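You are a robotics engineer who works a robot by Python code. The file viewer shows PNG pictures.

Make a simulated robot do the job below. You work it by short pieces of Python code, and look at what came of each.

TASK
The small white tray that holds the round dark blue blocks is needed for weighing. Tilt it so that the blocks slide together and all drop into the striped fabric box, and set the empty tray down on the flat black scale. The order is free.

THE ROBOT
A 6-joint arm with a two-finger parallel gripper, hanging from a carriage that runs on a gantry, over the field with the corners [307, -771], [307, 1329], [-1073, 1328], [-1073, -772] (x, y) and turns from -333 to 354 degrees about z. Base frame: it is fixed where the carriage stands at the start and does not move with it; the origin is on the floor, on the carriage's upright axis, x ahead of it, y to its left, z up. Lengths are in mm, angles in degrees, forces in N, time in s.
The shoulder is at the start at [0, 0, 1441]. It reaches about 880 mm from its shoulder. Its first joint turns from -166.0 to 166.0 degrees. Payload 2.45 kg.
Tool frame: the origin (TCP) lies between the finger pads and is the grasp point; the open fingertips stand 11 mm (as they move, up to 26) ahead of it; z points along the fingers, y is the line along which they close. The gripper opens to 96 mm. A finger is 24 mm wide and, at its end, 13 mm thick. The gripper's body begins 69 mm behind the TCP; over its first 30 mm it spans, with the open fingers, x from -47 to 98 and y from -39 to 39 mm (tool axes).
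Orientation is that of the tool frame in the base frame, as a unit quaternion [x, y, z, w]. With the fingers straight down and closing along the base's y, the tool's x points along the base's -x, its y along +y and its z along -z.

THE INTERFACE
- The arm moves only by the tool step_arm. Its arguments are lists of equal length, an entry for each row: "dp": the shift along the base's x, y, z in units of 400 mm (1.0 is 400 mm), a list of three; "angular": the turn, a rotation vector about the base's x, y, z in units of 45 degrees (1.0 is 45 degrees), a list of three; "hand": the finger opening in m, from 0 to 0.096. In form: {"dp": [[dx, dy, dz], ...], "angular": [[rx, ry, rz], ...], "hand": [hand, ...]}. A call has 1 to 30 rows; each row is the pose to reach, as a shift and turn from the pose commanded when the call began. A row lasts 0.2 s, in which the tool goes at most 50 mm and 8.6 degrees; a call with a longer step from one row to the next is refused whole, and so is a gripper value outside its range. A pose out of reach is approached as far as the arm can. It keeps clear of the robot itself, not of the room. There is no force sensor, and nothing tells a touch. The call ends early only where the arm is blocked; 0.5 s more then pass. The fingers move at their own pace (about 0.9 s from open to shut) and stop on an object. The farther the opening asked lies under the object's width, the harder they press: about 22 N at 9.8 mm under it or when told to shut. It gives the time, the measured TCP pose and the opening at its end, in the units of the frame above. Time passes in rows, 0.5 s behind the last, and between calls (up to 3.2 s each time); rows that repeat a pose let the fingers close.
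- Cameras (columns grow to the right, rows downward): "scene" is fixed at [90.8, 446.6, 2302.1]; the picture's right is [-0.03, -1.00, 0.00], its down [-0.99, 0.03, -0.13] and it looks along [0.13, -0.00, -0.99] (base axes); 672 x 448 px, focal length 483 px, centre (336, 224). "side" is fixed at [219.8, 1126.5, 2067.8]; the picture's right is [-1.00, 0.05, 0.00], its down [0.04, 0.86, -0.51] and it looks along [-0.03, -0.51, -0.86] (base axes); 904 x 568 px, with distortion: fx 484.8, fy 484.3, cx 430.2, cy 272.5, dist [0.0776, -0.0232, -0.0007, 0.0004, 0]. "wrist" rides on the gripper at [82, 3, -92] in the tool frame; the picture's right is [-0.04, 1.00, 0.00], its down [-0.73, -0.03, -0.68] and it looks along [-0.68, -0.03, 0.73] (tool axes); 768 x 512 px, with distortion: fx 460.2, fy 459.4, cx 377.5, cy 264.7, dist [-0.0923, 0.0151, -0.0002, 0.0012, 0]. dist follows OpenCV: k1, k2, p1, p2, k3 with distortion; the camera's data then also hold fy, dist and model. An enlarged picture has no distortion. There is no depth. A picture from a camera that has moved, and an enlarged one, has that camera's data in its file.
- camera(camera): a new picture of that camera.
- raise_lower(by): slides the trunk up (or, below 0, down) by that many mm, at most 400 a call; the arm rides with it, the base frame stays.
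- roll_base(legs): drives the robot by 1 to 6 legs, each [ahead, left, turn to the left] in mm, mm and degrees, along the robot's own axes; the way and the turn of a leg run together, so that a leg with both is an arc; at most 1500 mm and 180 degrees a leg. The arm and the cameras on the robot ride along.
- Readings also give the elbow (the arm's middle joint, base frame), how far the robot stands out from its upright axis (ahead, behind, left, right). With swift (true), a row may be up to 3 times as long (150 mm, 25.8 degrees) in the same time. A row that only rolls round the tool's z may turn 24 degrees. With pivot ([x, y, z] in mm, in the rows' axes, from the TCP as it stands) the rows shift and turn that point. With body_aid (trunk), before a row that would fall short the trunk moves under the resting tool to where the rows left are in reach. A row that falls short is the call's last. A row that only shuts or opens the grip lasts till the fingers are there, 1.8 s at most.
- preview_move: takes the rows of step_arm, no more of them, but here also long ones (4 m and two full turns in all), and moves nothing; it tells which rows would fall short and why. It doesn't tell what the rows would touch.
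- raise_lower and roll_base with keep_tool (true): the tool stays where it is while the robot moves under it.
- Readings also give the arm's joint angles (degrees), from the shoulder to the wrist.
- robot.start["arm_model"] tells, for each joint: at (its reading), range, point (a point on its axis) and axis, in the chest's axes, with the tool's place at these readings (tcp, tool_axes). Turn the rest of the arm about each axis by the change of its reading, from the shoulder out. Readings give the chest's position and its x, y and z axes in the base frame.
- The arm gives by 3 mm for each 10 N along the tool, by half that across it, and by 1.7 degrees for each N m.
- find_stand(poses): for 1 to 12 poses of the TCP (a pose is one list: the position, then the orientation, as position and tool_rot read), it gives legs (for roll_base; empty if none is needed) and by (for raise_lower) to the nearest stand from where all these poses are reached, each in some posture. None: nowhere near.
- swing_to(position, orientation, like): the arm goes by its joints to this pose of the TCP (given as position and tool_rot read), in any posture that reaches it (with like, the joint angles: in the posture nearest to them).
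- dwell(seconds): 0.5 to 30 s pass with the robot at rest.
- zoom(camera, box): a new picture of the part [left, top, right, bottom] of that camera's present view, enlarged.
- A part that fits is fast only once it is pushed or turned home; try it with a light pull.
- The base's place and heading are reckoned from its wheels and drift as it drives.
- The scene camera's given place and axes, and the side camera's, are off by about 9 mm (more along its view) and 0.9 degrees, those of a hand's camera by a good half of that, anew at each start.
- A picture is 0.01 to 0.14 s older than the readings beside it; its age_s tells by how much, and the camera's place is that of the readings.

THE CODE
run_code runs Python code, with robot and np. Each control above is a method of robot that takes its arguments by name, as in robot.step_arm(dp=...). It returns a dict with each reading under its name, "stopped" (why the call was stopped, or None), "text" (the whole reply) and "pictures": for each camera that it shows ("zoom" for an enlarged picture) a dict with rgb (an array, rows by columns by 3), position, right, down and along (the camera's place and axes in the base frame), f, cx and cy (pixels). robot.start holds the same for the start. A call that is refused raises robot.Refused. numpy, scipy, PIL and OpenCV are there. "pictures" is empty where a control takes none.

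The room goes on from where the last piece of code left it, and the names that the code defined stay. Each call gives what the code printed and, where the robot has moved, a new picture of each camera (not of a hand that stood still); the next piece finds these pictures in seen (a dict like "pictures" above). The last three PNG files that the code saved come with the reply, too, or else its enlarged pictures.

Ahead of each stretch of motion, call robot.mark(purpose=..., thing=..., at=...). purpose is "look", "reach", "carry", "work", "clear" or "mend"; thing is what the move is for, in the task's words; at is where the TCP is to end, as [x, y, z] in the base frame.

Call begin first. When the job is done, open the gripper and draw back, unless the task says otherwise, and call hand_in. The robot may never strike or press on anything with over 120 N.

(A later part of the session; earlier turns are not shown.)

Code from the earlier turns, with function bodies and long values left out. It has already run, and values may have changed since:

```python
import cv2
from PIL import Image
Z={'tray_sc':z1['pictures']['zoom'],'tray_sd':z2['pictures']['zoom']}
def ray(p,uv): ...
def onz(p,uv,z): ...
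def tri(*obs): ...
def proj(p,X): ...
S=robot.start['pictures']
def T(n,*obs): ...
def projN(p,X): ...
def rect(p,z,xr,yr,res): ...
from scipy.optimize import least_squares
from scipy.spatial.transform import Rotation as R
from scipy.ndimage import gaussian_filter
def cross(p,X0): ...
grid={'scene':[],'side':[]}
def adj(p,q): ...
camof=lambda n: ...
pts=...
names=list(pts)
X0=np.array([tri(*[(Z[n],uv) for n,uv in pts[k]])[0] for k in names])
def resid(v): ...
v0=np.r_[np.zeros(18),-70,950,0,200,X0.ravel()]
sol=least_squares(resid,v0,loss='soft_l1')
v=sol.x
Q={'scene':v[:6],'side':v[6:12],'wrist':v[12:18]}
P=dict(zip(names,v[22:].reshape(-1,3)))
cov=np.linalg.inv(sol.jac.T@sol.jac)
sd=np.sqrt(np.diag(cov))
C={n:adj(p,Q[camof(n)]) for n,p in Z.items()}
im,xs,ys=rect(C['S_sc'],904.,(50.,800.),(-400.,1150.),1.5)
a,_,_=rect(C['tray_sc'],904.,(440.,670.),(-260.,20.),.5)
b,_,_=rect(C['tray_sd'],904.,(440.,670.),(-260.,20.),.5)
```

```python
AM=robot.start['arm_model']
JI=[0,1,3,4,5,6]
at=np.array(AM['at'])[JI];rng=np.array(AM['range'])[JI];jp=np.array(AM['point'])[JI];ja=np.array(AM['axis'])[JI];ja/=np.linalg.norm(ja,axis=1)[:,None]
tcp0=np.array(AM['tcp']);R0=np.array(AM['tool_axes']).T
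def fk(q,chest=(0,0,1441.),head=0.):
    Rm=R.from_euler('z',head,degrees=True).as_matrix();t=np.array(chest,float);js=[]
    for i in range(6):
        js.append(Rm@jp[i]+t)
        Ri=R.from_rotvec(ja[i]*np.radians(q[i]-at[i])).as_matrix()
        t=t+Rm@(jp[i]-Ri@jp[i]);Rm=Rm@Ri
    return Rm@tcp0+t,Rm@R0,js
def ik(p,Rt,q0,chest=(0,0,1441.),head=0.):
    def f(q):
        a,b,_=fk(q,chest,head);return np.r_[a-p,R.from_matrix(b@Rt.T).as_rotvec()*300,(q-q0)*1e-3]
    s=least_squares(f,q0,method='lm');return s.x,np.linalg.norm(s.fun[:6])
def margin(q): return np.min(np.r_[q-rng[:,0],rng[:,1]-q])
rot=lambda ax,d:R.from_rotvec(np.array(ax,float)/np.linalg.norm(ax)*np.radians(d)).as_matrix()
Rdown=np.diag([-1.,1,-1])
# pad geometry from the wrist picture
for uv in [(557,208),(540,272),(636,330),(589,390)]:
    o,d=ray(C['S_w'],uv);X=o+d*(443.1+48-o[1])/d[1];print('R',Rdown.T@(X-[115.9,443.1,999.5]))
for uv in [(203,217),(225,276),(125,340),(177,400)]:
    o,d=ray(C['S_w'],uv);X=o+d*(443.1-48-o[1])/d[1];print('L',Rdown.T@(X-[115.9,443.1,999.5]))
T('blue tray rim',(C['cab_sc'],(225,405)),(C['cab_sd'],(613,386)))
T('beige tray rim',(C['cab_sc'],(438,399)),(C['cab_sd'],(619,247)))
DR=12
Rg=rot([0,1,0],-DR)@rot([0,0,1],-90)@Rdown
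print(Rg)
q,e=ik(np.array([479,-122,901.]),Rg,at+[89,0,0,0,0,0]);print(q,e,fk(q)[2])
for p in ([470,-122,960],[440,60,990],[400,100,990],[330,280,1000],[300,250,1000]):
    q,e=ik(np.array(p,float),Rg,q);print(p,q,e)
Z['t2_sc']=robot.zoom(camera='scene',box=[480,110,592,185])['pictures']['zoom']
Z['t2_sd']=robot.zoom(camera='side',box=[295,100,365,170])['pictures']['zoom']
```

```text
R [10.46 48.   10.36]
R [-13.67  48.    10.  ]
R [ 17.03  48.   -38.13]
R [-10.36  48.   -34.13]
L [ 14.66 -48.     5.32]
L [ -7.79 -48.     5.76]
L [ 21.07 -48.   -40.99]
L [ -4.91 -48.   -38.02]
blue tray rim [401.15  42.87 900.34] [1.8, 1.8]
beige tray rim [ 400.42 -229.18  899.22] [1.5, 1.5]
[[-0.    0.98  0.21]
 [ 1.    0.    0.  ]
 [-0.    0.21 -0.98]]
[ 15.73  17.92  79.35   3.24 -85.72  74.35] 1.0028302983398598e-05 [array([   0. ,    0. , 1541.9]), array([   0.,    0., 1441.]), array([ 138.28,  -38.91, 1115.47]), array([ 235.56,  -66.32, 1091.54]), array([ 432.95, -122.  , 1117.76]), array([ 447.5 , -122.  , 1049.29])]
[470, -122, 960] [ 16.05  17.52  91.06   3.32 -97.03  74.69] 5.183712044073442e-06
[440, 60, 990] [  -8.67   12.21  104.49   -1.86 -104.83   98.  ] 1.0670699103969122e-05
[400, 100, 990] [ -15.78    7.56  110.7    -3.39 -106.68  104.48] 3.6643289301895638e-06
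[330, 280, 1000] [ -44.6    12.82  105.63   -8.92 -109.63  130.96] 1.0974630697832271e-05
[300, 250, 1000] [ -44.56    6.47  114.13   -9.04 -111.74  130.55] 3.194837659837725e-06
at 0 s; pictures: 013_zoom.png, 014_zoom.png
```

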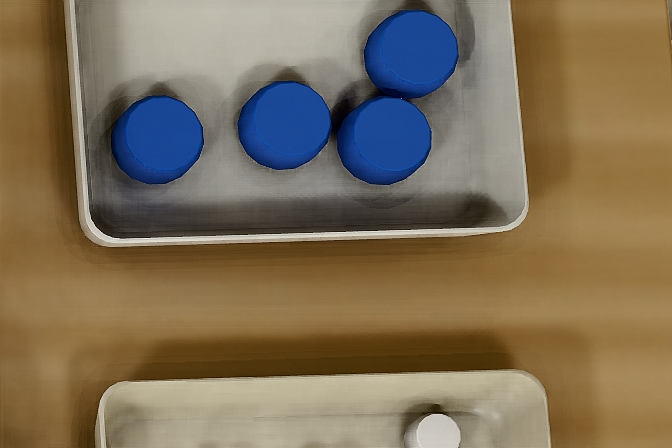

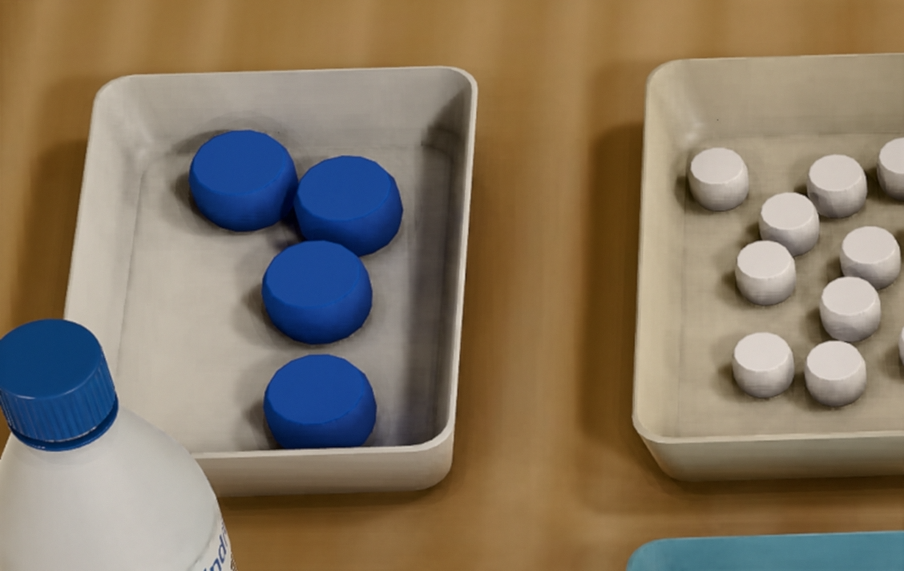

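```python
from scipy.interpolate import CubicSpline, PchipInterpolator
from scipy.spatial.transform import Slerp
trayC=np.array([553.,-119,904]);G=np.array([475.,-122,901.5])
lip_t=np.array([75.,-106,0])   # pouring corner on the rim, tray frame
boxC=np.array([214.,937,994.5]);boxA=7.1
def tcp_from_lip(L,Rt): return L+Rt@(G-trayC-lip_t),Rt@Rg
def pourR(th,dw,dt=-50):
    d=np.radians(dt);ax=np.cross([0,0,1],[np.cos(d),np.sin(d),0])
    return rot([0,0,1],dw-dt)@(rot(ax,th))
qg,_=ik(G,Rg,at+[89,0,0,0,0,0])
res=[]
for dw in (-83,-68,-50):
  dv=np.array([np.cos(np.radians(dw)),np.sin(np.radians(dw)),0])
  for bx in (-200,-100,0,100):
    for by in (500,600,700,800,900):
      for sz in (1441,):
        ch=(bx,by,sz);q=qg.copy();q[0]=-np.degrees(np.arctan2(1050-by,150-bx));q[5]=150;qs=[];ok=True
        for th in (30,45,60,75,90,105,120):
            L=boxC-30*dv+[0,0,np.interp(th,[0,90,120],[70,15,15])]
            p,Rt=tcp_from_lip(L,pourR(th,dw));q,e=ik(p,Rt,q,ch);qs.append(q);ok&=e<1
        qs=np.array(qs)
        q2,e=ik(np.array([287,444,925.]),Rg,qg,ch)
        if ok and e<1: res.append((min(margin(x) for x in list(qs)+[q2]),dw,bx,by,qs[0],qs[-1],q2,np.abs(np.diff(qs,axis=0)).max()))
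np.set_printoptions(precision=0,linewidth=200)
for r in sorted(res,key=lambda r:-r[0])[:25]:print(round(r[0]),*r[1:7],round(r[7]))
```

```text
9 -50 -200 500 [ -58.   42.   81.   18. -105.  158.] [ -20.   42.   31.  109. -106.  122.] [  7.  17.  85.   1. -90.  83.] 28
2 -50 -100 500 [ -68.   35.   93.   15. -109.  168.] [-24.  19.  71. 112. -96. 137.] [  9.   1. 106.   2. -95.  81.] 17
0 -68 -200 600 [ -53.   36.   93.   14. -108.  171.] [ -9.  16.  76. 112. -93. 137.] [ 19.  21.  79.   4. -89.  71.] 17
-1 -68 -200 500 [-59.  49.  67.  12. -95. 173.] [-21.  20.  69. 112. -82. 130.] [  7.  17.  85.   1. -90.  83.] 19
-2 -50 -200 600 [ -52.   30.  103.   22. -117.  157.] [  -9.   34.   47.  110. -113.  133.] [ 19.  21.  79.   4. -89.  71.] 23
-3 -68 -200 700 [ -45.   26.  111.   18. -118.  167.] [   5.   15.   77.  113. -105.  142.] [ 30.  29.  66.   6. -85.  60.] 18
-4 -50 -100 600 [ -63.   24.  115.   19. -119.  168.] [ -11.   13.   79.  114. -106.  144.] [ 25.   6. 100.   5. -95.  66.] 19
-5 -83 -200 800 [ -36.   22.  118.   17. -120.  172.] [  20.    7.   88.  114. -104.  145.] [ 39.  43.  42.   8. -75.  50.] 18
-7 -68 -100 700 [ -57.   18.  125.   15. -121.  177.] [   6.   -2.   98.  115. -104.  147.] [ 37.  14.  89.   7. -94.  54.] 19
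-7 -83 -200 700 [ -46.   30.  103.   12. -111.  178.] [  5.   3.  92. 112. -90. 140.] [ 30.  29.  66.   6. -85.  60.] 18
-8 -50 0 500 [ -80.   32.  100.   11. -110.  178.] [-30.   3.  92. 112. -88. 139.] [ 13. -15. 121.   3. -95.  77.] 18
-8 -50 0 600 [ -77.   19.  122.   13. -120.  179.] [ -15.   -3.   99.  114. -102.  146.] [ 33.  -8. 116.   7. -97.  58.] 19
-10 -68 -100 600 [ -64.   29.  106.   11. -112.  180.] [-11.  -1.  97. 112. -89. 140.] [ 25.   6. 100.   5. -95.  66.] 19
-11 -68 -100 500 [ -69.   41.   82.    8. -100.  182.] [-26.   4.  91. 111. -75. 134.] [  9.   1. 106.   2. -95.  81.] 21
-11 -83 -200 600 [ -54.   41.   83.    8. -101.  182.] [-11.   4.  91. 111. -75. 134.] [ 19.  21.  79.   4. -89.  71.] 21
-11 -83 -100 800 [ -47.   13.  133.   13. -124.  181.] [  27.   -8.  104.  116. -109.  150.] [ 46.  26.  72.   9. -89.  44.] 20
-11 -68 -200 800 [ -34.   18.  125.   24. -126.  162.] [  17.   19.   72.  115. -117.  146.] [ 39.  43.  42.   8. -75.  50.] 21
-11 -50 -200 700 [ -43.   21.  119.   27. -126.  154.] [   2.   32.   50.  111. -123.  139.] [ 30.  29.  66.   6. -85.  60.] 23
-12 -50 0 700 [ -72.    8.  141.   17. -127.  178.] [   3.   -4.  101.  119. -118.  154.] [ 47.   2. 105.   9. -98.  45.] 22
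-13 -50 -100 700 [ -55.   13.  133.   24. -128.  165.] [   2.   12.   81.  117. -119.  151.] [ 37.  14.  89.   7. -94.  54.] 22
-13 -68 0 800 [ -64.    1.  150.   12. -128.  184.] [  30.  -12.  108.  122. -126.  160.] [ 56.  15.  88.  10. -96.  36.] 26
-13 -83 -200 500 [-59.  56.  52.   6. -85. 185.] [-25.   9.  85. 113. -63. 127.] [  7.  17.  85.   1. -90.  83.] 25
-13 -68 -100 800 [ -46.    8.  140.   21. -128.  172.] [  22.    2.   93.  119. -119.  154.] [ 46.  26.  72.   9. -89.  44.] 22
-15 -83 -100 900 [ -31.    5.  145.   21. -130.  173.] [  42.    1.   95.  121. -123.  157.] [ 53.  44.  40.  10. -77.  35.] 24
-16 -83 -100 700 [ -57.   22.  117.    8. -116.  187.] [  7. -13. 109. 112. -91. 141.] [ 37.  14.  89.   7. -94.  54.] 21
at 0 s; pictures: none, as the robot has not moved
```

```python
L1=np.linalg.norm(jp[2]-jp[1]);L2=np.linalg.norm(jp[4]-jp[2]);LT=221.6
a1=np.degrees(np.arctan2(jp[2][2],np.hypot(*jp[2][:2])));d_=jp[4]-jp[2];a2=np.degrees(np.arctan2(d_[2],np.hypot(*jp[4][:2])-np.hypot(*jp[2][:2])))
af=np.degrees(np.arcsin(ja[3][2]))
def aik(p,Rt,ch):
    W=p-LT*Rt[:,2]-np.array(ch);r=np.hypot(W[0],W[1]);D=np.hypot(r,W[2])
    if D>L1+L2-5: return None
    az=np.arctan2(W[1],W[0]);el=np.arctan2(W[2],r)
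    e1=np.degrees(el-np.arccos(np.clip((L1*L1+D*D-L2*L2)/(2*L1*D),-1,1)));e2=np.degrees(el+np.arccos(np.clip((L2*L2+D*D-L1*L1)/(2*L2*D),-1,1)))
    q2=at[1]+e1-a1;q3=at[2]+(e2-a2)-(e1-a1);ef=np.radians(af+e2-a2)
    f=np.array([np.cos(az)*np.cos(ef),np.sin(az)*np.cos(ef),np.sin(ef)]);n=np.array([np.sin(az),-np.cos(az),0]);u=np.cross(n,f)
    z=Rt[:,2];q5=-np.degrees(np.arccos(np.clip(z@f,-1,1)))
    q4=np.arctan2(-(z@n),-(z@u))
    n4=n*np.cos(q4)+np.cross(f,n)*np.sin(q4)
    x=Rt[:,0];x0=-n4
    q6=np.degrees(np.arctan2(np.cross(x0,x)@z,x0@x))+90
    q6=(q6+180)%360-180
    return np.array([-np.degrees(az),q2,q3,np.degrees(q4),q5,q6])
print(aik(G,Rg,(0,0,1441)),qg,aik(tcp0+[0,0,1441],R0,(0,0,1441)),at)
qq=np.array([-20,42,31,109,-106,122.]);a,b,_=fk(qq);print(aik(a,b,(0,0,1441)))
```

```text
[ 16.  17.  80.   3. -86.  74.] [ 16.  17.  80.   3. -86.  74.] [ -75.   22.   93.    0. -115.   75.] [ -75.   22.   93.    0. -115.   75.]
[ -20.   42.   31.  109. -106.  122.]
at 0 s; pictures: none, as the robot has not moved
```

```python
import itertools,time
t0=time.time();res=[]
ths=(30,50,70,90,105,120)
for side,beta,dt in itertools.product((-90,90),(0,20),(-50,50)):
    b=beta*np.sign(dt)
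    Rg_=rot([0,1,0],-DR)@rot([1,0,0],b)@rot([0,0,1],side)@Rdown
    lt=np.array([75.,106*np.sign(dt),0])
    qgr=aik(G,Rg_,(0,0,1441))
    for dw in (-128,-83,-60,-38,7,52,75,97,142,187):
        dv=np.array([np.cos(np.radians(dw)),np.sin(np.radians(dw)),0])
        poses=[]
        for th in ths:
            Rt=pourR(th,dw,dt);L=boxC-30*dv+[0,0,np.interp(th,[0,90,120],[70,15,15])]
            poses.append((L+Rt@(G-trayC-lt),Rt@Rg_))
        for bx,by,sz in itertools.product((-300,-200,-100,0,100),(450,550,650,750,850),(1441,1560)):
            ch=(bx,by,sz)
            qs=[aik(p,Rt,ch) for p,Rt in poses]
            q2=aik(np.array([287,444,925.]),Rg_,ch)
            if q2 is None or any(x is None for x in qs): continue
            qs=np.array([qgr]+qs+[q2]);m=min(margin(x) for x in qs)
            if m<5: continue
            tr=np.abs(np.diff(qs,axis=0));cost=tr[:-1].sum()+np.abs(qs[-1]-qs[-2]).sum()+np.abs(qgr-at).sum()
            if tr[1:-1].max()>45: continue
            res.append((cost,m,side,b,dt,dw,ch,qs[1],qs[-2],q2))
print(time.time()-t0,len(res))
for r in sorted(res,key=lambda r:r[0]-8*min(r[1],18))[:45]:print(round(r[0]),round(r[1]),*r[2:])
print()
for r in sorted([r for r in res if r[3]==0 and r[6][2]==1441],key=lambda r:r[0]-8*min(r[1],18))[:20]:print(round(r[0]),round(r[1]),*r[2:])
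```

```text
51.] [  1.   1. 107.   0. -95.  89.]
894 5 -90 0 -50 -60 (-200, 450, 1441) [-62.  54.  57.  14. -91. 167.] [-25.  33.  48. 112. -89. 124.] [  1.  17.  86.   0. -90.  89.]
969 14 -90 0 50 187 (0, 450, 1441) [ -52.   41.   83.   -9. -101.   -1.] [ -95.    5.   90. -111.  -77.   45.] [  1. -16. 122.   0. -94.  89.]
982 15 -90 0 50 187 (-100, 550, 1441) [ -37.   41.   82.   -3. -100.  -14.] [ -77.  -10.  107. -112.  -60.   51.] [ 17.   3. 104.   4. -95.  73.]
1008 29 -90 0 50 187 (-100, 450, 1560) [-44.  50.  43.  -6. -70.  -4.] [ -80.   11.   60. -121.  -74.   74.] [  1.   1.  84.   0. -73.  89.]
928 6 -90 0 -50 -38 (-100, 450, 1441) [ -69.   38.   88.   19. -109.  159.] [ -29.   37.   41.  110. -106.  128.] [  1.   1. 107.   0. -95.  89.]
1035 21 -90 20 50 187 (-100, 550, 1560) [-38.  52.  41.  -7. -90. -10.] [-83.  -2.  87. -98. -80.  56.] [ 28.  10.  70.  24. -80.  56.]
1013 15 -90 0 50 187 (100, 450, 1560) [-61.  25.  88. -12. -92.   9.] [-110.   15.   55. -110. -100.   64.] [  2. -31. 109.   1. -67.  87.]
1052 25 -90 0 50 187 (-200, 550, 1441) [-31.  57.  51.  -0. -84. -18.] [ -59.   -4.  101. -115.  -43.   60.] [ 14.  19.  83.   3. -90.  77.]
1054 18 -90 20 50 187 (0, 450, 1560) [-52.  52.  42.  -8. -91.   3.] [-98.  16.  64. -96. -96.  59.] [ 19. -12.  94.  23. -78.  65.]
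991 10 -90 20 50 187 (0, 550, 1560) [ -45.   35.   74.   -8. -105.   -6.] [-100.   -1.   86.  -96.  -98.   54.] [ 37.  -5.  87.  23. -86.  49.]
989 8 -90 0 -50 -38 (0, 450, 1560) [-81.  27.  84.  15. -92. 164.] [ -35.   30.   29.  106. -107.  107.] [  1. -15.  99.   0. -72.  89.]
1069 27 -90 0 50 187 (-100, 650, 1560) [-27.  26.  86.   1. -88. -22.] [ -70.  -21.   92. -126.  -65.   80.] [ 31.  11.  71.   6. -72.  57.]
1069 18 -90 0 50 187 (0, 650, 1560) [-34.  12. 107.  -1. -95. -16.] [-102.  -22.   93. -112.  -92.   65.] [ 41.  -3.  88.   8. -76.  48.]
1074 24 90 0 -50 -60 (-200, 450, 1441) [-62.  54.  57.  14. -91. -13.] [-25.  33.  48. 112. -89. -56.] [  1.  17.  86.   0. -90. -91.]
989 5 -90 0 50 187 (0, 550, 1441) [ -44.   31.  103.   -6. -110.   -9.] [ -97.  -11.  107. -111.  -79.   43.] [ 24. -12. 119.   5. -96.  67.]
1084 17 90 0 -50 -83 (-300, 650, 1441) [-42.  46.  73.  12. -98.  -8.] [ -2.  20.  69. 112. -85. -48.] [  21.   47.   33.    5.  -69. -112.]
1038 11 -90 0 50 187 (100, 550, 1560) [-54.  12. 107. -10. -97.   2.] [-116.   -2.   76. -109. -104.   57.] [ 37. -25. 107.   8. -72.  51.]
1031 10 90 0 50 142 (-300, 550, 1441) [ -25.   54.   57.  -15.  -92. -162.] [ -62.   42.   32. -111.  -96. -120.] [  11.   38.   50.    2.  -77. -101.]
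1101 18 90 0 -50 -60 (-100, 450, 1441) [-71.  46.  73.  10. -97.  -4.] [-31.  15.  77. 112. -79. -48.] [  1.   1. 107.   0. -95. -91.]
1031 9 90 0 -50 -60 (-200, 550, 1441) [ -56.   39.   87.   16. -106.  -14.] [-14.  25.  62. 112. -97. -47.] [  14.   19.   83.    3.  -90. -103.]
1106 23 90 0 -50 -83 (-200, 650, 1560) [-50.  27.  83.   9. -88.  -3.] [ -3.   8.  63. 113. -92. -65.] [  25.   30.   41.    6.  -61. -117.]
1108 29 90 0 -50 -83 (-300, 550, 1441) [-49.  62.  41.  10. -81.  -5.] [-15.  23.  65. 113. -75. -55.] [  11.   38.   50.    2.  -77. -101.]
1008 5 -90 0 50 187 (100, 450, 1441) [ -61.   33.   98.  -13. -110.    5.] [-110.    9.   86. -112.  -91.   40.] [  2. -33. 133.   1. -88.  88.]
1092 15 90 0 -50 -60 (-100, 550, 1560) [-66.  24.  89.  12. -92.  -9.] [ -18.   13.   56.  110. -100.  -64.] [  17.    4.   81.    4.  -73. -108.]
1115 21 90 0 -50 -83 (-200, 550, 1441) [-57.  48.  70.   7. -94.   4.] [-18.   6.  89. 112. -69. -49.] [  14.   19.   83.    3.  -90. -103.]
1030 7 90 0 50 142 (-200, 550, 1441) [ -30.   38.   88.  -17. -108. -163.] [ -72.   30.   54. -111. -102. -133.] [  14.   19.   83.    3.  -90. -103.]
1122 18 -90 20 50 -83 (-100, 650, 1560) [-54.  39.  66.   2. -97. -84.] [  -2.    7.   76.   97.  -92. -138.] [ 39.  21.  54.  23. -80.  43.]
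1134 29 90 0 -50 -83 (-200, 550, 1560) [-57.  43.  56.   7. -76.   2.] [-18.  12.  58. 118. -79. -73.] [  14.   22.   55.    3.  -66. -105.]
1134 23 -90 0 -50 187 (-100, 650, 1560) [ -44.   40.   62.  -21.  -89. -103.] [ -82.    5.   67. -112.  -92.  -27.] [ 31.  11.  71.   6. -72.  57.]
1110 14 -90 20 50 187 (-100, 650, 1560) [ -30.   39.   67.   -7. -101.  -20.] [-79. -18. 101. -99. -77.  58.] [ 39.  21.  54.  23. -80.  43.]
1145 29 90 0 -50 -83 (-100, 550, 1560) [-66.  33.  74.   3. -83.  11.] [-25.  -5.  78. 120. -72. -73.] [  17.    4.   81.    4.  -73. -108.]
1111 14 90 -20 -50 -83 (-200, 650, 1560) [ -51.   42.   61.    8. -101.   -4.] [  -1.   14.   66.   95. -101.  -58.] [ 16.  25.  47. -19. -57. -96.]
1146 21 90 -20 -50 -83 (-100, 550, 1560) [-64.  49.  47.   7. -92.   9.] [-19.  -1.  84.  98. -83. -56.] [  5.   2.  80. -20. -69. -88.]
1049 5 -90 0 -50 142 (-200, 750, 1441) [ -19.   49.   67.  -25. -110.  -90.] [ -58.   26.   59. -112. -106.  -47.] [ 35.  35.  57.   7. -81.  55.]
1066 7 -90 -20 -50 142 (-100, 750, 1560) [ -14.   25.   90.   -3. -108.  -88.] [ -73.   12.   69.  -95. -108.  -42.] [ 34.  14.  64. -12. -58.  63.]
1060 7 -90 -20 -50 142 (-200, 650, 1441) [ -21.   54.   60.   -4. -107.  -81.] [-66.  34.  57. -97. -99. -52.] [ 16.  20.  78. -16. -81.  76.]

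851 19 -90 0 50 142 (-300, 550, 1441) [-25.  54.  57. -15. -92.  18.] [ -62.   42.   32. -111.  -96.   60.] [ 11.  38.  50.   2. -77.  79.]
876 18 -90 0 50 142 (-300, 650, 1441) [-16.  47.  71. -12. -97.   8.] [ -56.   20.   70. -112.  -85.   48.] [ 21.  47.  33.   5. -69.  68.]
850 7 -90 0 50 142 (-200, 550, 1441) [ -30.   38.   88.  -17. -108.   17.] [ -72.   30.   54. -111. -102.   47.] [ 14.  19.  83.   3. -90.  77.]
851 5 -90 0 -50 -60 (-200, 550, 1441) [ -56.   39.   87.   16. -106.  166.] [-14.  25.  62. 112. -97. 133.] [ 14.  19.  83.   3. -90.  77.]
976 20 -90 0 50 187 (-100, 450, 1441) [-44.  53.  59.  -6. -89.  -6.] [ -80.    6.   90. -112.  -63.   51.] [  1.   1. 107.   0. -95.  89.]
894 5 -90 0 -50 -60 (-200, 450, 1441) [-62.  54.  57.  14. -91. 167.] [-25.  33.  48. 112. -89. 124.] [  1.  17.  86.   0. -90.  89.]
969 14 -90 0 50 187 (0, 450, 1441) [ -52.   41.   83.   -9. -101.   -1.] [ -95.    5.   90. -111.  -77.   45.] [  1. -16. 122.   0. -94.  89.]
982 15 -90 0 50 187 (-100, 550, 1441) [ -37.   41.   82.   -3. -100.  -14.] [ -77.  -10.  107. -112.  -60.   51.] [ 17.   3. 104.   4. -95.  73.]
928 6 -90 0 -50 -38 (-100, 450, 1441) [ -69.   38.   88.   19. -109.  159.] [ -29.   37.   41.  110. -106.  128.] [  1.   1. 107.   0. -95.  89.]
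1052 25 -90 0 50 187 (-200, 550, 1441) [-31.  57.  51.  -0. -84. -18.] [ -59.   -4.  101. -115.  -43.   60.] [ 14.  19.  83.   3. -90.  77.]
1074 24 90 0 -50 -60 (-200, 450, 1441) [-62.  54.  57.  14. -91. -13.] [-25.  33.  48. 112. -89. -56.] [  1.  17.  86.   0. -90. -91.]
989 5 -90 0 50 187 (0, 550, 1441) [ -44.   31.  103.   -6. -110.   -9.] [ -97.  -11.  107. -111.  -79.   43.] [ 24. -12. 119.   5. -96.  67.]
1084 17 90 0 -50 -83 (-300, 650, 1441) [-42.  46.  73.  12. -98.  -8.] [ -2.  20.  69. 112. -85. -48.] [  21.   47.   33.    5.  -69. -112.]
1031 10 90 0 50 142 (-300, 550, 1441) [ -25.   54.   57.  -15.  -92. -162.] [ -62.   42.   32. -111.  -96. -120.] [  11.   38.   50.    2.  -77. -101.]
1101 18 90 0 -50 -60 (-100, 450, 1441) [-71.  46.  73.  10. -97.  -4.] [-31.  15.  77. 112. -79. -48.] [  1.   1. 107.   0. -95. -91.]
1031 9 90 0 -50 -60 (-200, 550, 1441) [ -56.   39.   87.   16. -106.  -14.] [-14.  25.  62. 112. -97. -47.] [  14.   19.   83.    3.  -90. -103.]
1108 29 90 0 -50 -83 (-300, 550, 1441) [-49.  62.  41.  10. -81.  -5.] [-15.  23.  65. 113. -75. -55.] [  11.   38.   50.    2.  -77. -101.]
1008 5 -90 0 50 187 (100, 450, 1441) [ -61.   33.   98.  -13. -110.    5.] [-110.    9.   86. -112.  -91.   40.] [  2. -33. 133.   1. -88.  88.]
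1115 21 90 0 -50 -83 (-200, 550, 1441) [-57.  48.  70.   7. -94.   4.] [-18.   6.  89. 112. -69. -49.] [  14.   19.   83.    3.  -90. -103.]
1030 7 90 0 50 142 (-200, 550, 1441) [ -30.   38.   88.  -17. -108. -163.] [ -72.   30.   54. -111. -102. -133.] [  14.   19.   83.    3.  -90. -103.]
at 0 s; pictures: none, as the robot has not moved
```

```python
res=[]
ths=(45,60,75,90,105,120)
for dw0,dw1 in ((-50,-50),(-50,-65),(-50,-83),(-60,-60),(-60,-83),(-40,-70),(-70,-70)):
    poses=[]
    for th in ths:
        dw=np.interp(th,[45,100],[dw0,dw1]);dv=np.array([np.cos(np.radians(dw1)),np.sin(np.radians(dw1)),0])
        L=boxC-30*dv+[0,0,np.interp(th,[0,90,120],[70,15,15])]
        poses.append(tcp_from_lip(L,pourR(th,dw)))
    for bx,by,sz in itertools.product(range(-300,50,50),range(450,800,50),(1441,1500,1560)):
        ch=(bx,by,sz)
        qs=[aik(p,Rt,ch) for p,Rt in poses];q2=aik(np.array([287,444,925.]),Rg,ch)
        if q2 is None or any(x is None for x in qs): continue
        qs=np.array(qs+[q2]);m=min(margin(x) for x in qs)
        res.append((m,dw0,dw1,ch,qs[0],qs[-2],q2))
for k in sorted(set(r[1:3] for r in res)):
    for r in sorted([r for r in res if r[1:3]==k],key=lambda r:-r[0])[:4]:print(round(r[0]),*r[1:])
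```

```text
10 -70 -70 (-300, 650, 1441) [ -33.   37.   89.   34. -104.  162.] [  -2.   34.   47.  111. -101.  129.] [ 21.  47.  33.   5. -69.  68.]
10 -70 -70 (-250, 650, 1500) [-37.  27.  96.  32. -99. 162.] [  -2.   26.   48.  109. -103.  123.] [ 23.  37.  41.   5. -67.  66.]
9 -70 -70 (-300, 500, 1441) [-45.  54.  57.  28. -84. 163.] [-17.  43.  30. 113. -90. 116.] [  6.  36.  54.   1. -78.  84.]
9 -70 -70 (-200, 650, 1560) [-41.  17.  99.  30. -91. 162.] [  -2.   21.   44.  107. -106.  113.] [ 25.  30.  41.   6. -61.  63.]
22 -60 -83 (-300, 500, 1500) [-44.  52.  49.  33. -82. 149.] [-20.  31.  39. 119. -77. 107.] [  6.  41.  33.   1. -63.  84.]
22 -60 -83 (-250, 500, 1560) [-47.  42.  57.  32. -78. 150.] [-22.  28.  32. 122. -81.  97.] [  7.  33.  37.   2. -58.  83.]
22 -60 -83 (-250, 550, 1560) [-44.  35.  70.  33. -85. 150.] [-16.  23.  42. 118. -84. 103.] [ 12.  36.  31.   3. -55.  76.]
18 -60 -83 (-300, 450, 1441) [-47.  65.  34.  32. -78. 150.] [-26.  31.  52. 118. -67. 116.] [  1.  36.  55.   0. -79.  89.]
11 -60 -60 (-250, 500, 1441) [-48.  45.  74.  31. -95. 161.] [-18.  42.  31. 111. -98. 120.] [  7.  26.  71.   1. -85.  84.]
10 -60 -60 (-250, 550, 1441) [ -44.   40.   85.   33. -102.  162.] [ -13.   37.   41.  110. -101.  126.] [ 12.  28.  69.   3. -85.  78.]
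10 -60 -60 (-200, 550, 1500) [-48.  30.  90.  31. -96. 162.] [ -14.   29.   43.  109. -102.  120.] [ 14.  19.  71.   3. -79.  76.]
10 -60 -60 (-150, 550, 1560) [-53.  22.  92.  29. -88. 162.] [ -16.   25.   37.  108. -103.  110.] [ 15.  12.  70.   3. -70.  74.]
29 -50 -83 (-250, 500, 1560) [-46.  42.  58.  35. -85. 141.] [-22.  28.  32. 122. -81.  97.] [  7.  33.  37.   2. -58.  83.]
26 -50 -83 (-300, 500, 1500) [-42.  52.  50.  36. -89. 139.] [-20.  31.  39. 119. -77. 107.] [  6.  41.  33.   1. -63.  84.]
24 -50 -83 (-200, 450, 1560) [-53.  43.  55.  34. -80. 146.] [-31.  21.  44. 126. -72.  97.] [  1.  19.  60.   0. -67.  89.]
23 -50 -83 (-250, 450, 1500) [-49.  52.  50.  35. -85. 145.] [-28.  24.  51. 121. -68. 108.] [  1.  26.  60.   0. -74.  89.]
20 -50 -65 (-250, 450, 1441) [-49.  52.  60.  34. -93. 151.] [-24.  40.  36. 113. -88. 118.] [  1.  25.  72.   0. -86.  89.]
19 -50 -65 (-200, 450, 1500) [-53.  43.  67.  33. -89. 153.] [-26.  33.  36. 114. -88. 111.] [  1.  17.  75.   0. -79.  89.]
18 -50 -65 (-200, 500, 1500) [-50.  36.  80.  34. -96. 154.] [-20.  27.  47. 112. -91. 117.] [  7.  17.  74.   2. -79.  83.]
18 -50 -65 (-150, 500, 1560) [-55.  28.  82.  33. -89. 154.] [-23.  23.  41. 113. -93. 107.] [  8.  10.  72.   2. -71.  81.]
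9 -50 -50 (-150, 500, 1500) [-55.  30.  90.  33. -98. 160.] [ -22.   35.   33.  108. -106.  116.] [  8.   9.  86.   2. -82.  82.]
9 -50 -50 (-200, 500, 1441) [ -50.   39.   86.   35. -104.  159.] [ -20.   42.   31.  109. -106.  122.] [  7.  17.  85.   2. -90.  83.]
8 -50 -50 (-150, 450, 1441) [-58.  41.  83.  32. -99. 164.] [-27.  33.  48. 111. -97. 127.] [  1.   8.  97.   0. -93.  89.]
7 -50 -50 (-50, 550, 1560) [-63.  12. 106.  29. -93. 165.] [ -20.   13.   56.  108. -107.  118.] [ 20.  -4.  89.   4. -74.  69.]
26 -40 -70 (-150, 450, 1560) [-56.  35.  69.  35. -89. 144.] [-30.  23.  41. 119. -83. 103.] [  1.   9.  73.   0. -71.  89.]
21 -40 -70 (-100, 450, 1560) [-60.  31.  78.  34. -90. 150.] [-34.  13.  56. 119. -78. 106.] [  1.   1.  84.   0. -73.  89.]
20 -40 -70 (-100, 500, 1560) [-57.  24.  89.  35. -95. 150.] [-27.   8.  63. 116. -82. 110.] [  9.   2.  83.   2. -73.  80.]
20 -40 -70 (-150, 500, 1560) [-53.  28.  82.  36. -95. 145.] [-24.  17.  50. 115. -87. 108.] [  8.  10.  72.   2. -71.  81.]
at 0 s; pictures: none, as the robot has not moved
```

```python
np.set_printoptions(precision=1)
CMD={'p':np.array([115.9,443.1,999.5]),'R':R.from_quat([0,1,0.001,0]).as_matrix()}
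def rows(ps,Rs,hs):
    dp=[((np.array(p)-CMD['p'])/400).tolist() for p in ps]
    an=[(np.degrees(R.from_matrix(Rm@CMD['R'].T).as_rotvec())/45).tolist() for Rm in Rs]
    return dict(dp=dp,angular=an,hand=[float(h)/1000 for h in hs])
def check(ps,Rs,ch,head=0,show=True):
    pp,Rp=CMD['p'],CMD['R']
    for p,Rm in zip(ps,Rs):
        q=aik(np.array(p),Rm,ch)
        if show:print(np.round(p),'step %.0f %.1f'%(np.linalg.norm(p-pp),np.degrees(R.from_matrix(Rm@Rp.T).magnitude())),None if q is None else np.round(q),None if q is None else round(margin(q)))
        pp,Rp=p,Rm
def go(ps,Rs,hs,**k):
    r=robot.step_arm(**rows(ps,Rs,hs),**k);print(r['text'])
    if r['stopped']: print('STOPPED',r['stopped'])
    CMD['p']=np.array(ps[-1],float);CMD['R']=Rs[-1];return r
def ease(n,a=0.25,b=0.3):
    t=(np.arange(n*20)+.5)/(n*20);v=np.minimum(1,np.minimum(t/a if a else 1,(1-t)/b if b else 1));v=np.sin(v*np.pi/2)
    s=np.cumsum(v);return (s/s[-1])[19::20]
def spline(W,ss):
    W=np.array(W,float);u=np.r_[0,np.cumsum(np.linalg.norm(np.diff(W,axis=0),axis=1))];cs=CubicSpline(u,W,bc_type='natural')
    uu=np.linspace(0,u[-1],600);Pp=cs(uu);l=np.r_[0,np.cumsum(np.linalg.norm(np.diff(Pp,axis=0),axis=1))]
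    return cs(np.interp(np.array(ss)*l[-1],l,uu))
pre=G-58*Rg[:,2]
ss=ease(21,.2,.3)
ps=spline([CMD['p'],[280,325,994],[400,115,988],[450,-55,976],pre],ss)
Rs=[]
for s_,p in zip(ss,ps):
    az=np.arctan2(p[1],p[0])*(1-s_)
    Rs.append(rot([np.sin(az),-np.cos(az),0],DR*min(1,s_*2.5))@rot([0,0,1],-90*s_)@Rdown)
hs=np.interp(ss,[0,.2,.8,1],[96,96,26,26])
check(ps,Rs,(0,0,1441))
print(robot.preview_move(**rows(ps,Rs,hs))['text'])
# clearance of hand axis and camera to the big bottle
print(min(np.hypot(*(p+Rm@np.array(o))[:2]-[574,119]) for p,Rm in zip(ps,Rs) for o in ([0,0,0],[0,0,-100],[110,0,-100],[-47,0,-90])))
```

```text
[122. 439. 999.] step 7 1.0 [ -74.   22.   94.   -0. -115.   75.] 0
[141. 428. 999.] step 21 2.9 [ -72.   20.   96.   -0. -114.   76.] 1
[168. 411. 998.] step 32 4.4 [ -68.   18.   98.   -0. -114.   76.] 1
[201. 390. 997.] step 39 5.3 [ -63.   16.  101.   -1. -113.   76.] 2
[234. 367. 996.] step 40 5.5 [ -58.   15.  103.   -1. -112.   76.] 3
[264. 340. 995.] step 40 5.5 [ -53.   13.  105.   -2. -110.   76.] 5
[292. 311. 993.] step 40 5.5 [ -48.   11.  107.   -3. -109.   76.] 6
[317. 280. 992.] step 40 5.5 [ -43.   10.  108.   -4. -107.   76.] 8
[339. 246. 991.] step 40 5.3 [ -38.    9.  109.   -4. -107.   75.] 8
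[359. 210. 990.] step 40 5.2 [ -32.    8.  110.   -4. -107.   75.] 8
[376. 174. 989.] step 40 5.2 [ -26.    8.  110.   -3. -106.   75.] 9
[392. 136. 988.] step 40 5.2 [ -21.    8.  110.   -3. -106.   74.] 9
[406.  98. 988.] step 40 5.2 [ -15.    8.  110.   -2. -106.   74.] 9
[419.  60. 987.] step 40 5.2 [  -9.    9.  108.   -1. -105.   74.] 10
[431.  22. 986.] step 40 5.2 [  -3.   10.  107.   -1. -105.   74.] 10
[441. -17. 982.] step 40 5.1 [   2.   11.  104.    0. -104.   73.] 11
[449. -51. 977.] step 36 4.7 [   7.   13.  101.    1. -102.   74.] 13
[455. -81. 970.] step 31 4.0 [  11.   14.   98.    2. -100.   74.] 15
[ 460. -103.  964.] step 24 3.1 [ 14.  15.  95.   3. -99.  74.] 16
[ 462. -117.  960.] step 15 1.9 [ 16.  16.  93.   3. -98.  74.] 17
[ 463. -122.  958.] step 5 0.7 [ 16.  16.  92.   3. -97.  74.] 18
every row is in reach
165.7575807695572
at 0 s; pictures: scene, wrist, side
```

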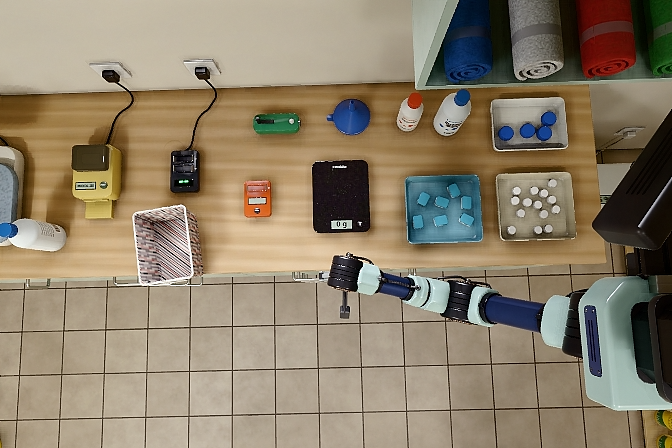

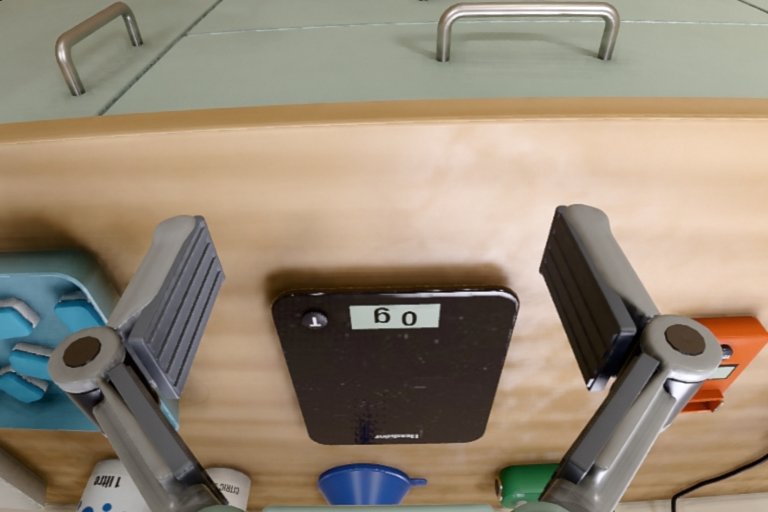

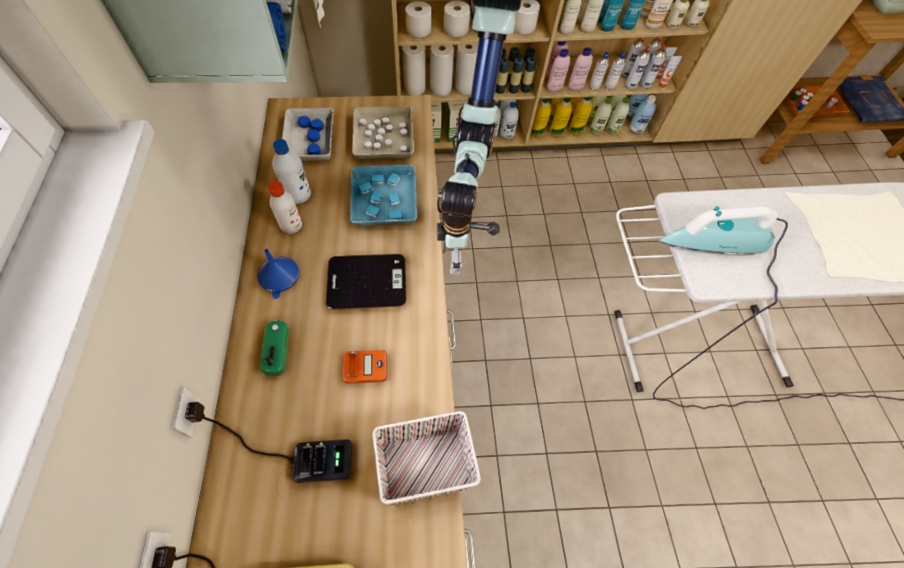

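```python
robot.mark(purpose='reach',thing='small white tray with the round dark blue blocks',at=G.tolist())
r=go(ps,Rs,hs)
```

```text
time: 4.6
position: [462.2, -123.1, 957.9]
tool_rot: [0.704, 0.703, 0.073, 0.07]
width: 25.7
joint angles: [16.5, 16.6, 0.0, 92.1, 3.4, -97.6, 74.4]
elbow: [130.8, -39.3, 1110.1]
joints allow a turn about the tool's z of: [90.0, -240.0]
trunk travel left (down, up): [-475.0, 127.0]
robot x, y, heading: [0.9, 0.8, 0.3]
stands out: [493.0, 94.0, 124.0, 171.0]
chest position: [-0.1, 0.2, 1441.5]
chest axes: [[1.0, 0.0, 0.0], [0.0, 1.0, -0.0001], [0.0, 0.0001, 1.0]]
at 5 s; pictures: scene, wrist, side
```

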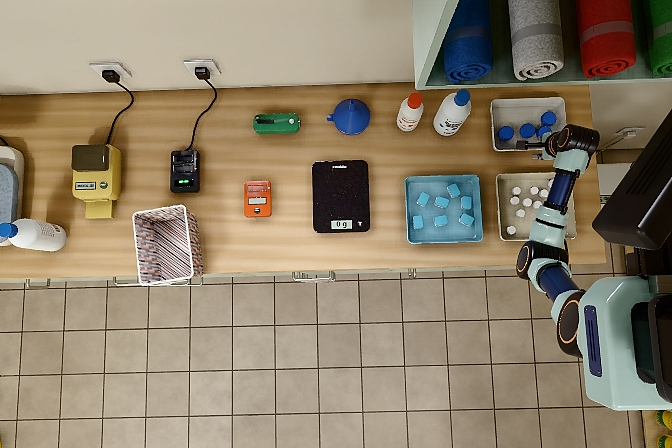

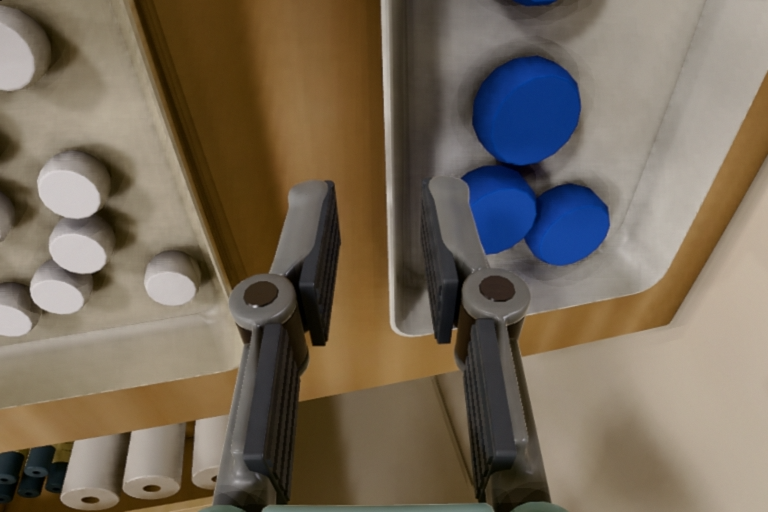

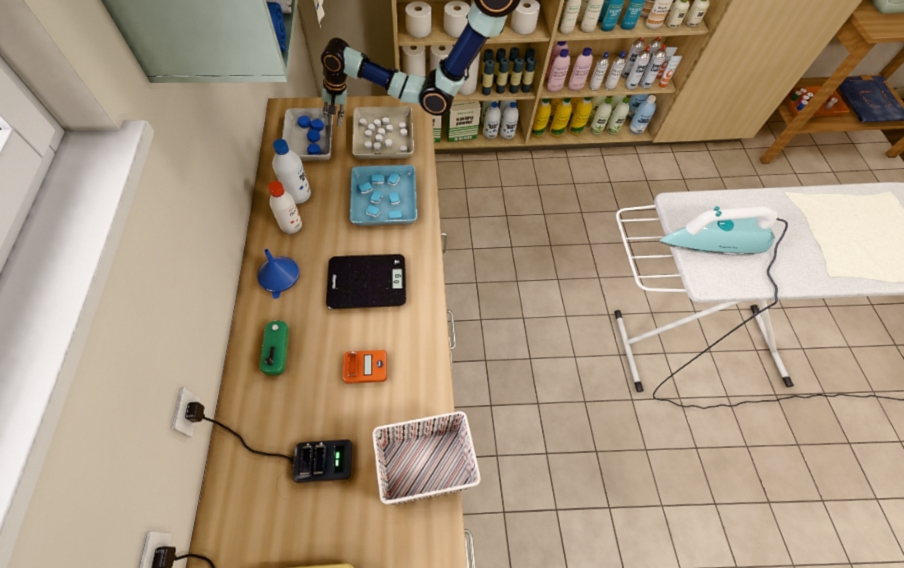

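```python
r1=r;W1=seen['wrist']
Rst=R.from_quat([0,1,0.001,0]).as_matrix()
qw_tool=np.r_[Rst.T@Q['wrist'][:3],Rst.T@Q['wrist'][3:]]
def wadj(p,r):
    Rm=R.from_quat(r['tool_rot']).as_matrix();return adj(p,np.r_[Rm@qw_tool[:3],Rm@qw_tool[3:]])
w=wadj(W1,r1);Rm=R.from_quat(r1['tool_rot']).as_matrix();pt=np.array(r1['position'])
for nm,ww in(('adj',w),('raw',W1)):
    print(nm,'rim outer',[onz(ww,uv,904) for uv in [(381,10),(385,150),(389,310),(415,336),(560,309),(640,292),(672,262),(760,88)]])
    print(' blocks',[onz(ww,uv,890.7) for uv in [(530,104),(572,219)]])
    for sg,uvs in((1,[(424,184),(420,243),(457,282),(437,343)]),(-1,[(334,183),(340,243),(299,287),(326,345)])):
        for uv in uvs:
            o,d=ray(ww,uv);o=Rm.T@(o-pt);d=Rm.T@d;print('  pad',sg,o+d*(sg*12.85-o[1])/d[1])
im=W1['rgb'].copy()
def tray_outline(c,Rt,z=0,ins=0):
    pts_=[];a,b,rr=80-ins,111-ins,16
    for k,(sx,sy) in enumerate([(1,1),(-1,1),(-1,-1),(1,-1)]):
        for t in np.radians(np.linspace(0,90,8)+90*k): pts_.append([sx*(a-rr)+rr*np.cos(t),sy*(b-rr)+rr*np.sin(t),z])
    pts_=np.array(pts_+pts_[:1]);pts_=np.vstack([np.linspace(pts_[i],pts_[i+1],12) for i in range(len(pts_)-1)])
    return pts_@Rt.T+c
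def draw(im,p,X,col):
    ok=(X-p['position'])@p['along']>0.55*np.linalg.norm(X-p['position'],axis=1)
    for u in projN(p,X[ok]): cv2.circle(im,(int(u[0]),int(u[1])),1,col,-1)
draw(im,w,tray_outline(trayC,np.eye(3)),(255,0,0))
Image.fromarray(im).save('ov.png')
Z['g1_sd']=robot.zoom(camera='side',box=[290,60,400,170])['pictures']['zoom']
Z['w1']=robot.zoom(camera='wrist',box=[260,140,560,360])['pictures']['zoom']
Image.fromarray(Z['g1_sd']['rgb']).save('a.png');Image.fromarray(Z['w1']['rgb']).save('b.png')
c=adj(Z['g1_sd'],Q['side'])
print([projN(c,pt+Rm@np.array([12,y,25])) for y in(12.85,-12.85)])
```

```text
adj rim outer [array([475.4, -72.9, 904. ]), array([ 475.1, -119. ,  904. ]), array([ 474.4, -203.8,  904. ]), array([ 487.6, -227.5,  904. ]), array([ 569.5, -228.8,  904. ]), array([ 619.7, -228.2,  904. ]), array([ 631.9, -207.9,  904. ]), array([ 633.3, -111. ,  904. ])]
 blocks [array([ 536.1, -114.6,  890.7]), array([ 570.3, -177.2,  890.7])]
  pad 1 [11.2 12.8 21.5]
  pad 1 [-17.5  12.8  29.1]
  pad 1 [ 33.1  12.8 -40. ]
  pad 1 [ -2.1  12.8 -25.1]
  pad -1 [ 13.1 -12.8  20.6]
  pad -1 [ -6.9 -12.8  17.8]
  pad -1 [ 30.2 -12.8 -37.3]
  pad -1 [ -0.5 -12.8 -26.1]
raw rim outer [array([476.2, -76. , 904. ]), array([ 475.8, -122.2,  904. ]), array([ 475. , -206.8,  904. ]), array([ 488.1, -230.5,  904. ]), array([ 569.9, -231.9,  904. ]), array([ 620. , -231.4,  904. ]), array([ 632.4, -211.2,  904. ]), array([ 634.1, -114.4,  904. ])]
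 blocks [array([ 536.8, -117.8,  890.7]), array([ 570.8, -180.4,  890.7])]
  pad 1 [13.3 12.8 13.5]
  pad 1 [-14.   12.8  21.3]
  pad 1 [ 33.8  12.8 -44. ]
  pad 1 [  0.7  12.8 -29.7]
  pad -1 [  6.7 -12.9  25.8]
  pad -1 [-14.1 -12.9  22.6]
  pad -1 [ 24.3 -12.9 -34.7]
  pad -1 [ -7.6 -12.9 -23.2]
[array([364.3, 335.8]), array([406.3, 341. ])]
at 5 s; pictures: ov.png, a.png, b.png
```

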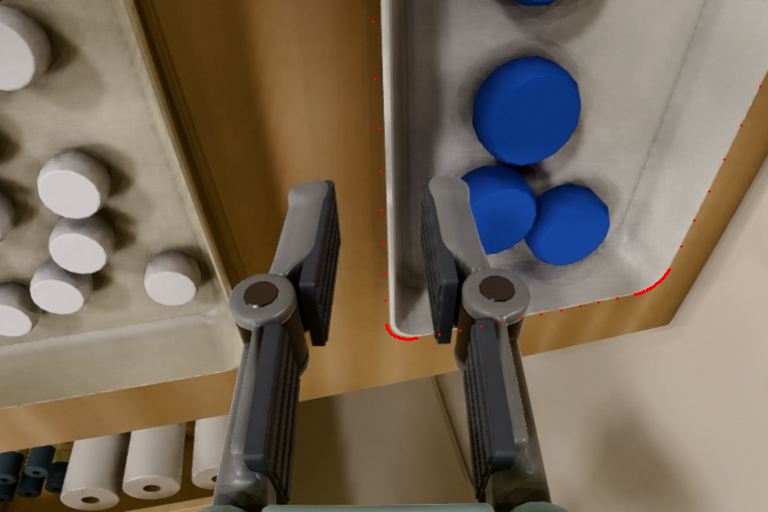

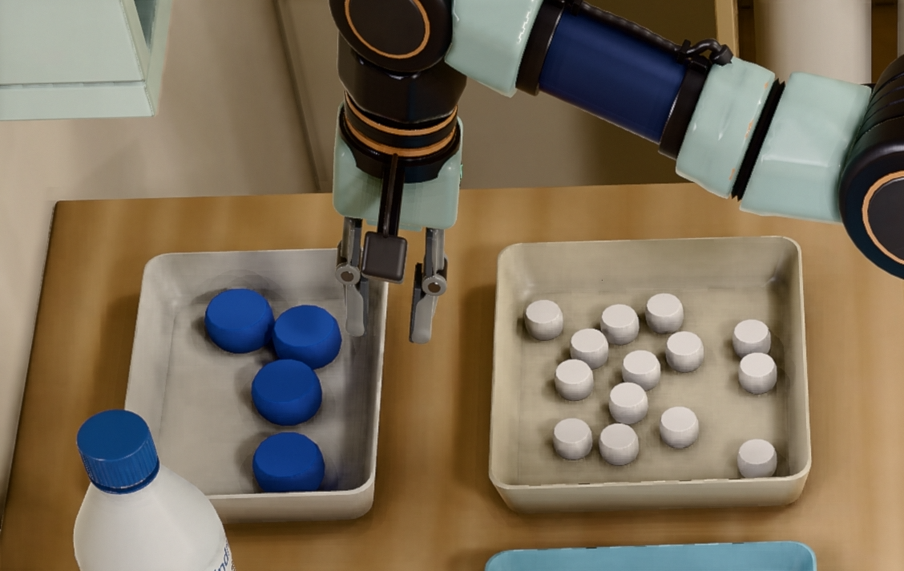

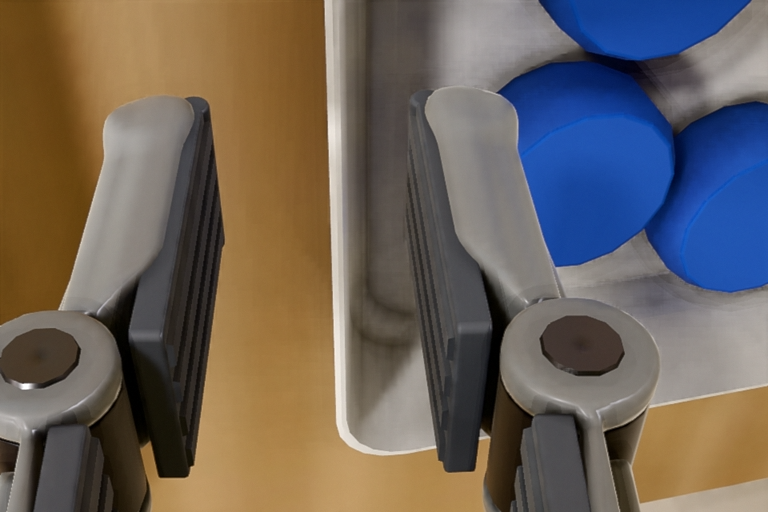

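```python
Gc=np.array([477.3,-122,902.])
ss=ease(5,.3,.5)
ps=[CMD['p']+(Gc-CMD['p'])*s_ for s_ in ss]+[Gc,Gc,Gc]
hs=[26]*6+[0,0]
r=go(ps,[Rg]*8,hs);r2=r
```

```text
time: 6.9
position: [477.1, -122.6, 901.9]
tool_rot: [0.703, 0.704, 0.074, 0.073]
width: 3.1
joint angles: [15.9, 17.8, 0.0, 79.6, 3.3, -85.9, 74.3]
elbow: [136.3, -41.3, 1117.3]
joints allow a turn about the tool's z of: [90.0, -240.0]
trunk travel left (down, up): [-475.0, 127.0]
robot x, y, heading: [0.9, 0.8, 0.3]
stands out: [498.0, 94.0, 124.0, 170.0]
chest position: [-0.1, 0.3, 1441.5]
chest axes: [[1.0, 0.0, 0.0], [0.0, 1.0, 0.0], [0.0, 0.0, 1.0]]
at 7 s; pictures: scene, wrist, side
```

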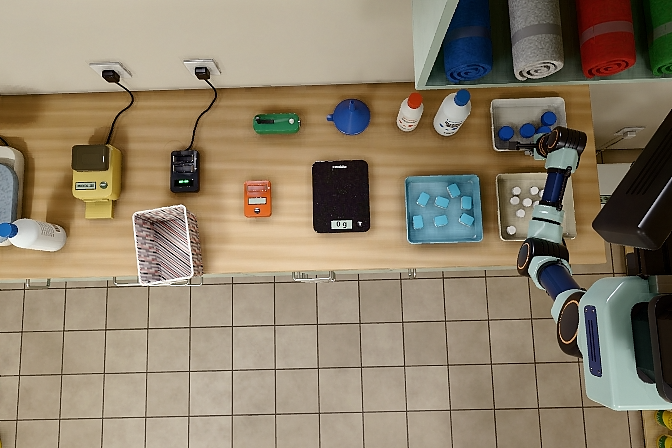

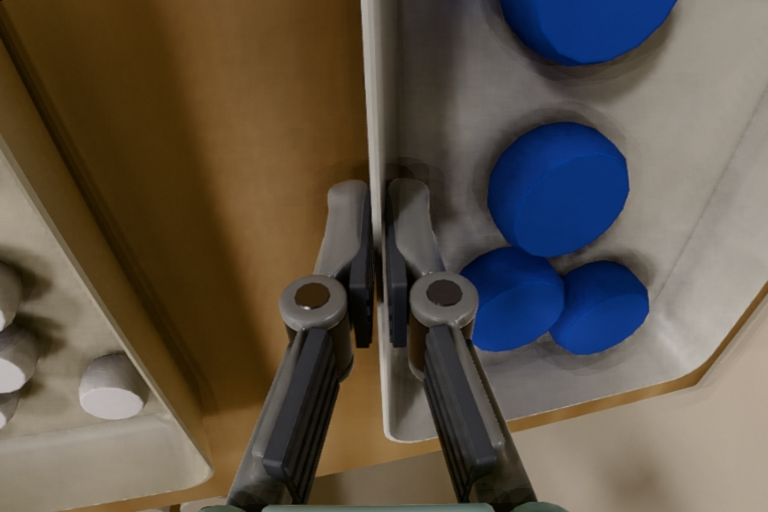

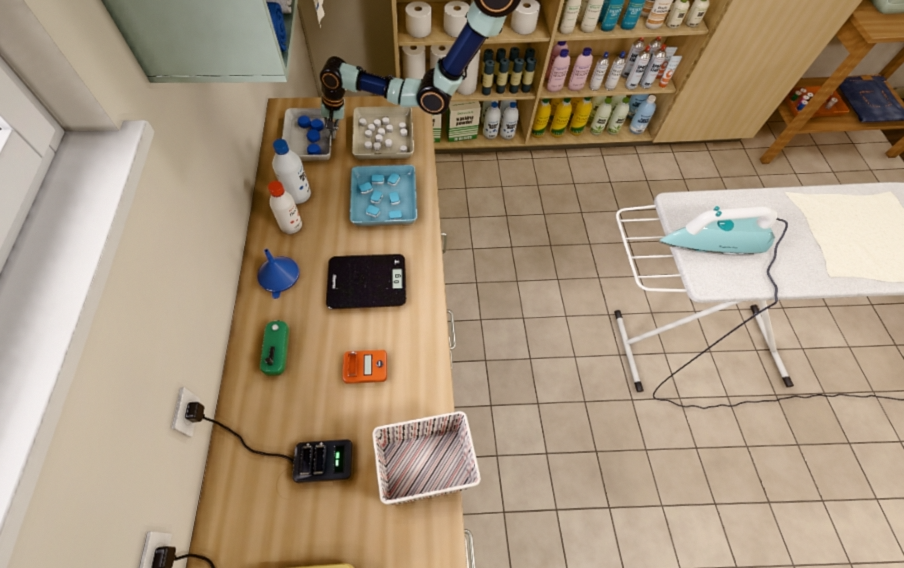

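```python
W2=seen['wrist']
w=wadj(W2,r2)
print([onz(w,uv,904) for uv in [(361,10),(372,200),(384,420),(410,442),(600,402),(680,378),(705,358),(760,289)]])
robot.zoom(camera='wrist',box=[260,160,530,460]);
robot.zoom(camera='side',box=[290,80,380,170]);
```

```text
[array([476. , -59.2, 904. ]), array([ 476.1, -100.8,  904. ]), array([ 476. , -205.4,  904. ]), array([ 486.9, -229.6,  904. ]), array([ 580.6, -235. ,  904. ]), array([ 624.3, -231.7,  904. ]), array([ 631.7, -217.8,  904. ]), array([ 634.5, -171.6,  904. ])]
at 7 s; pictures: 023_zoom.png, 024_zoom.png
```

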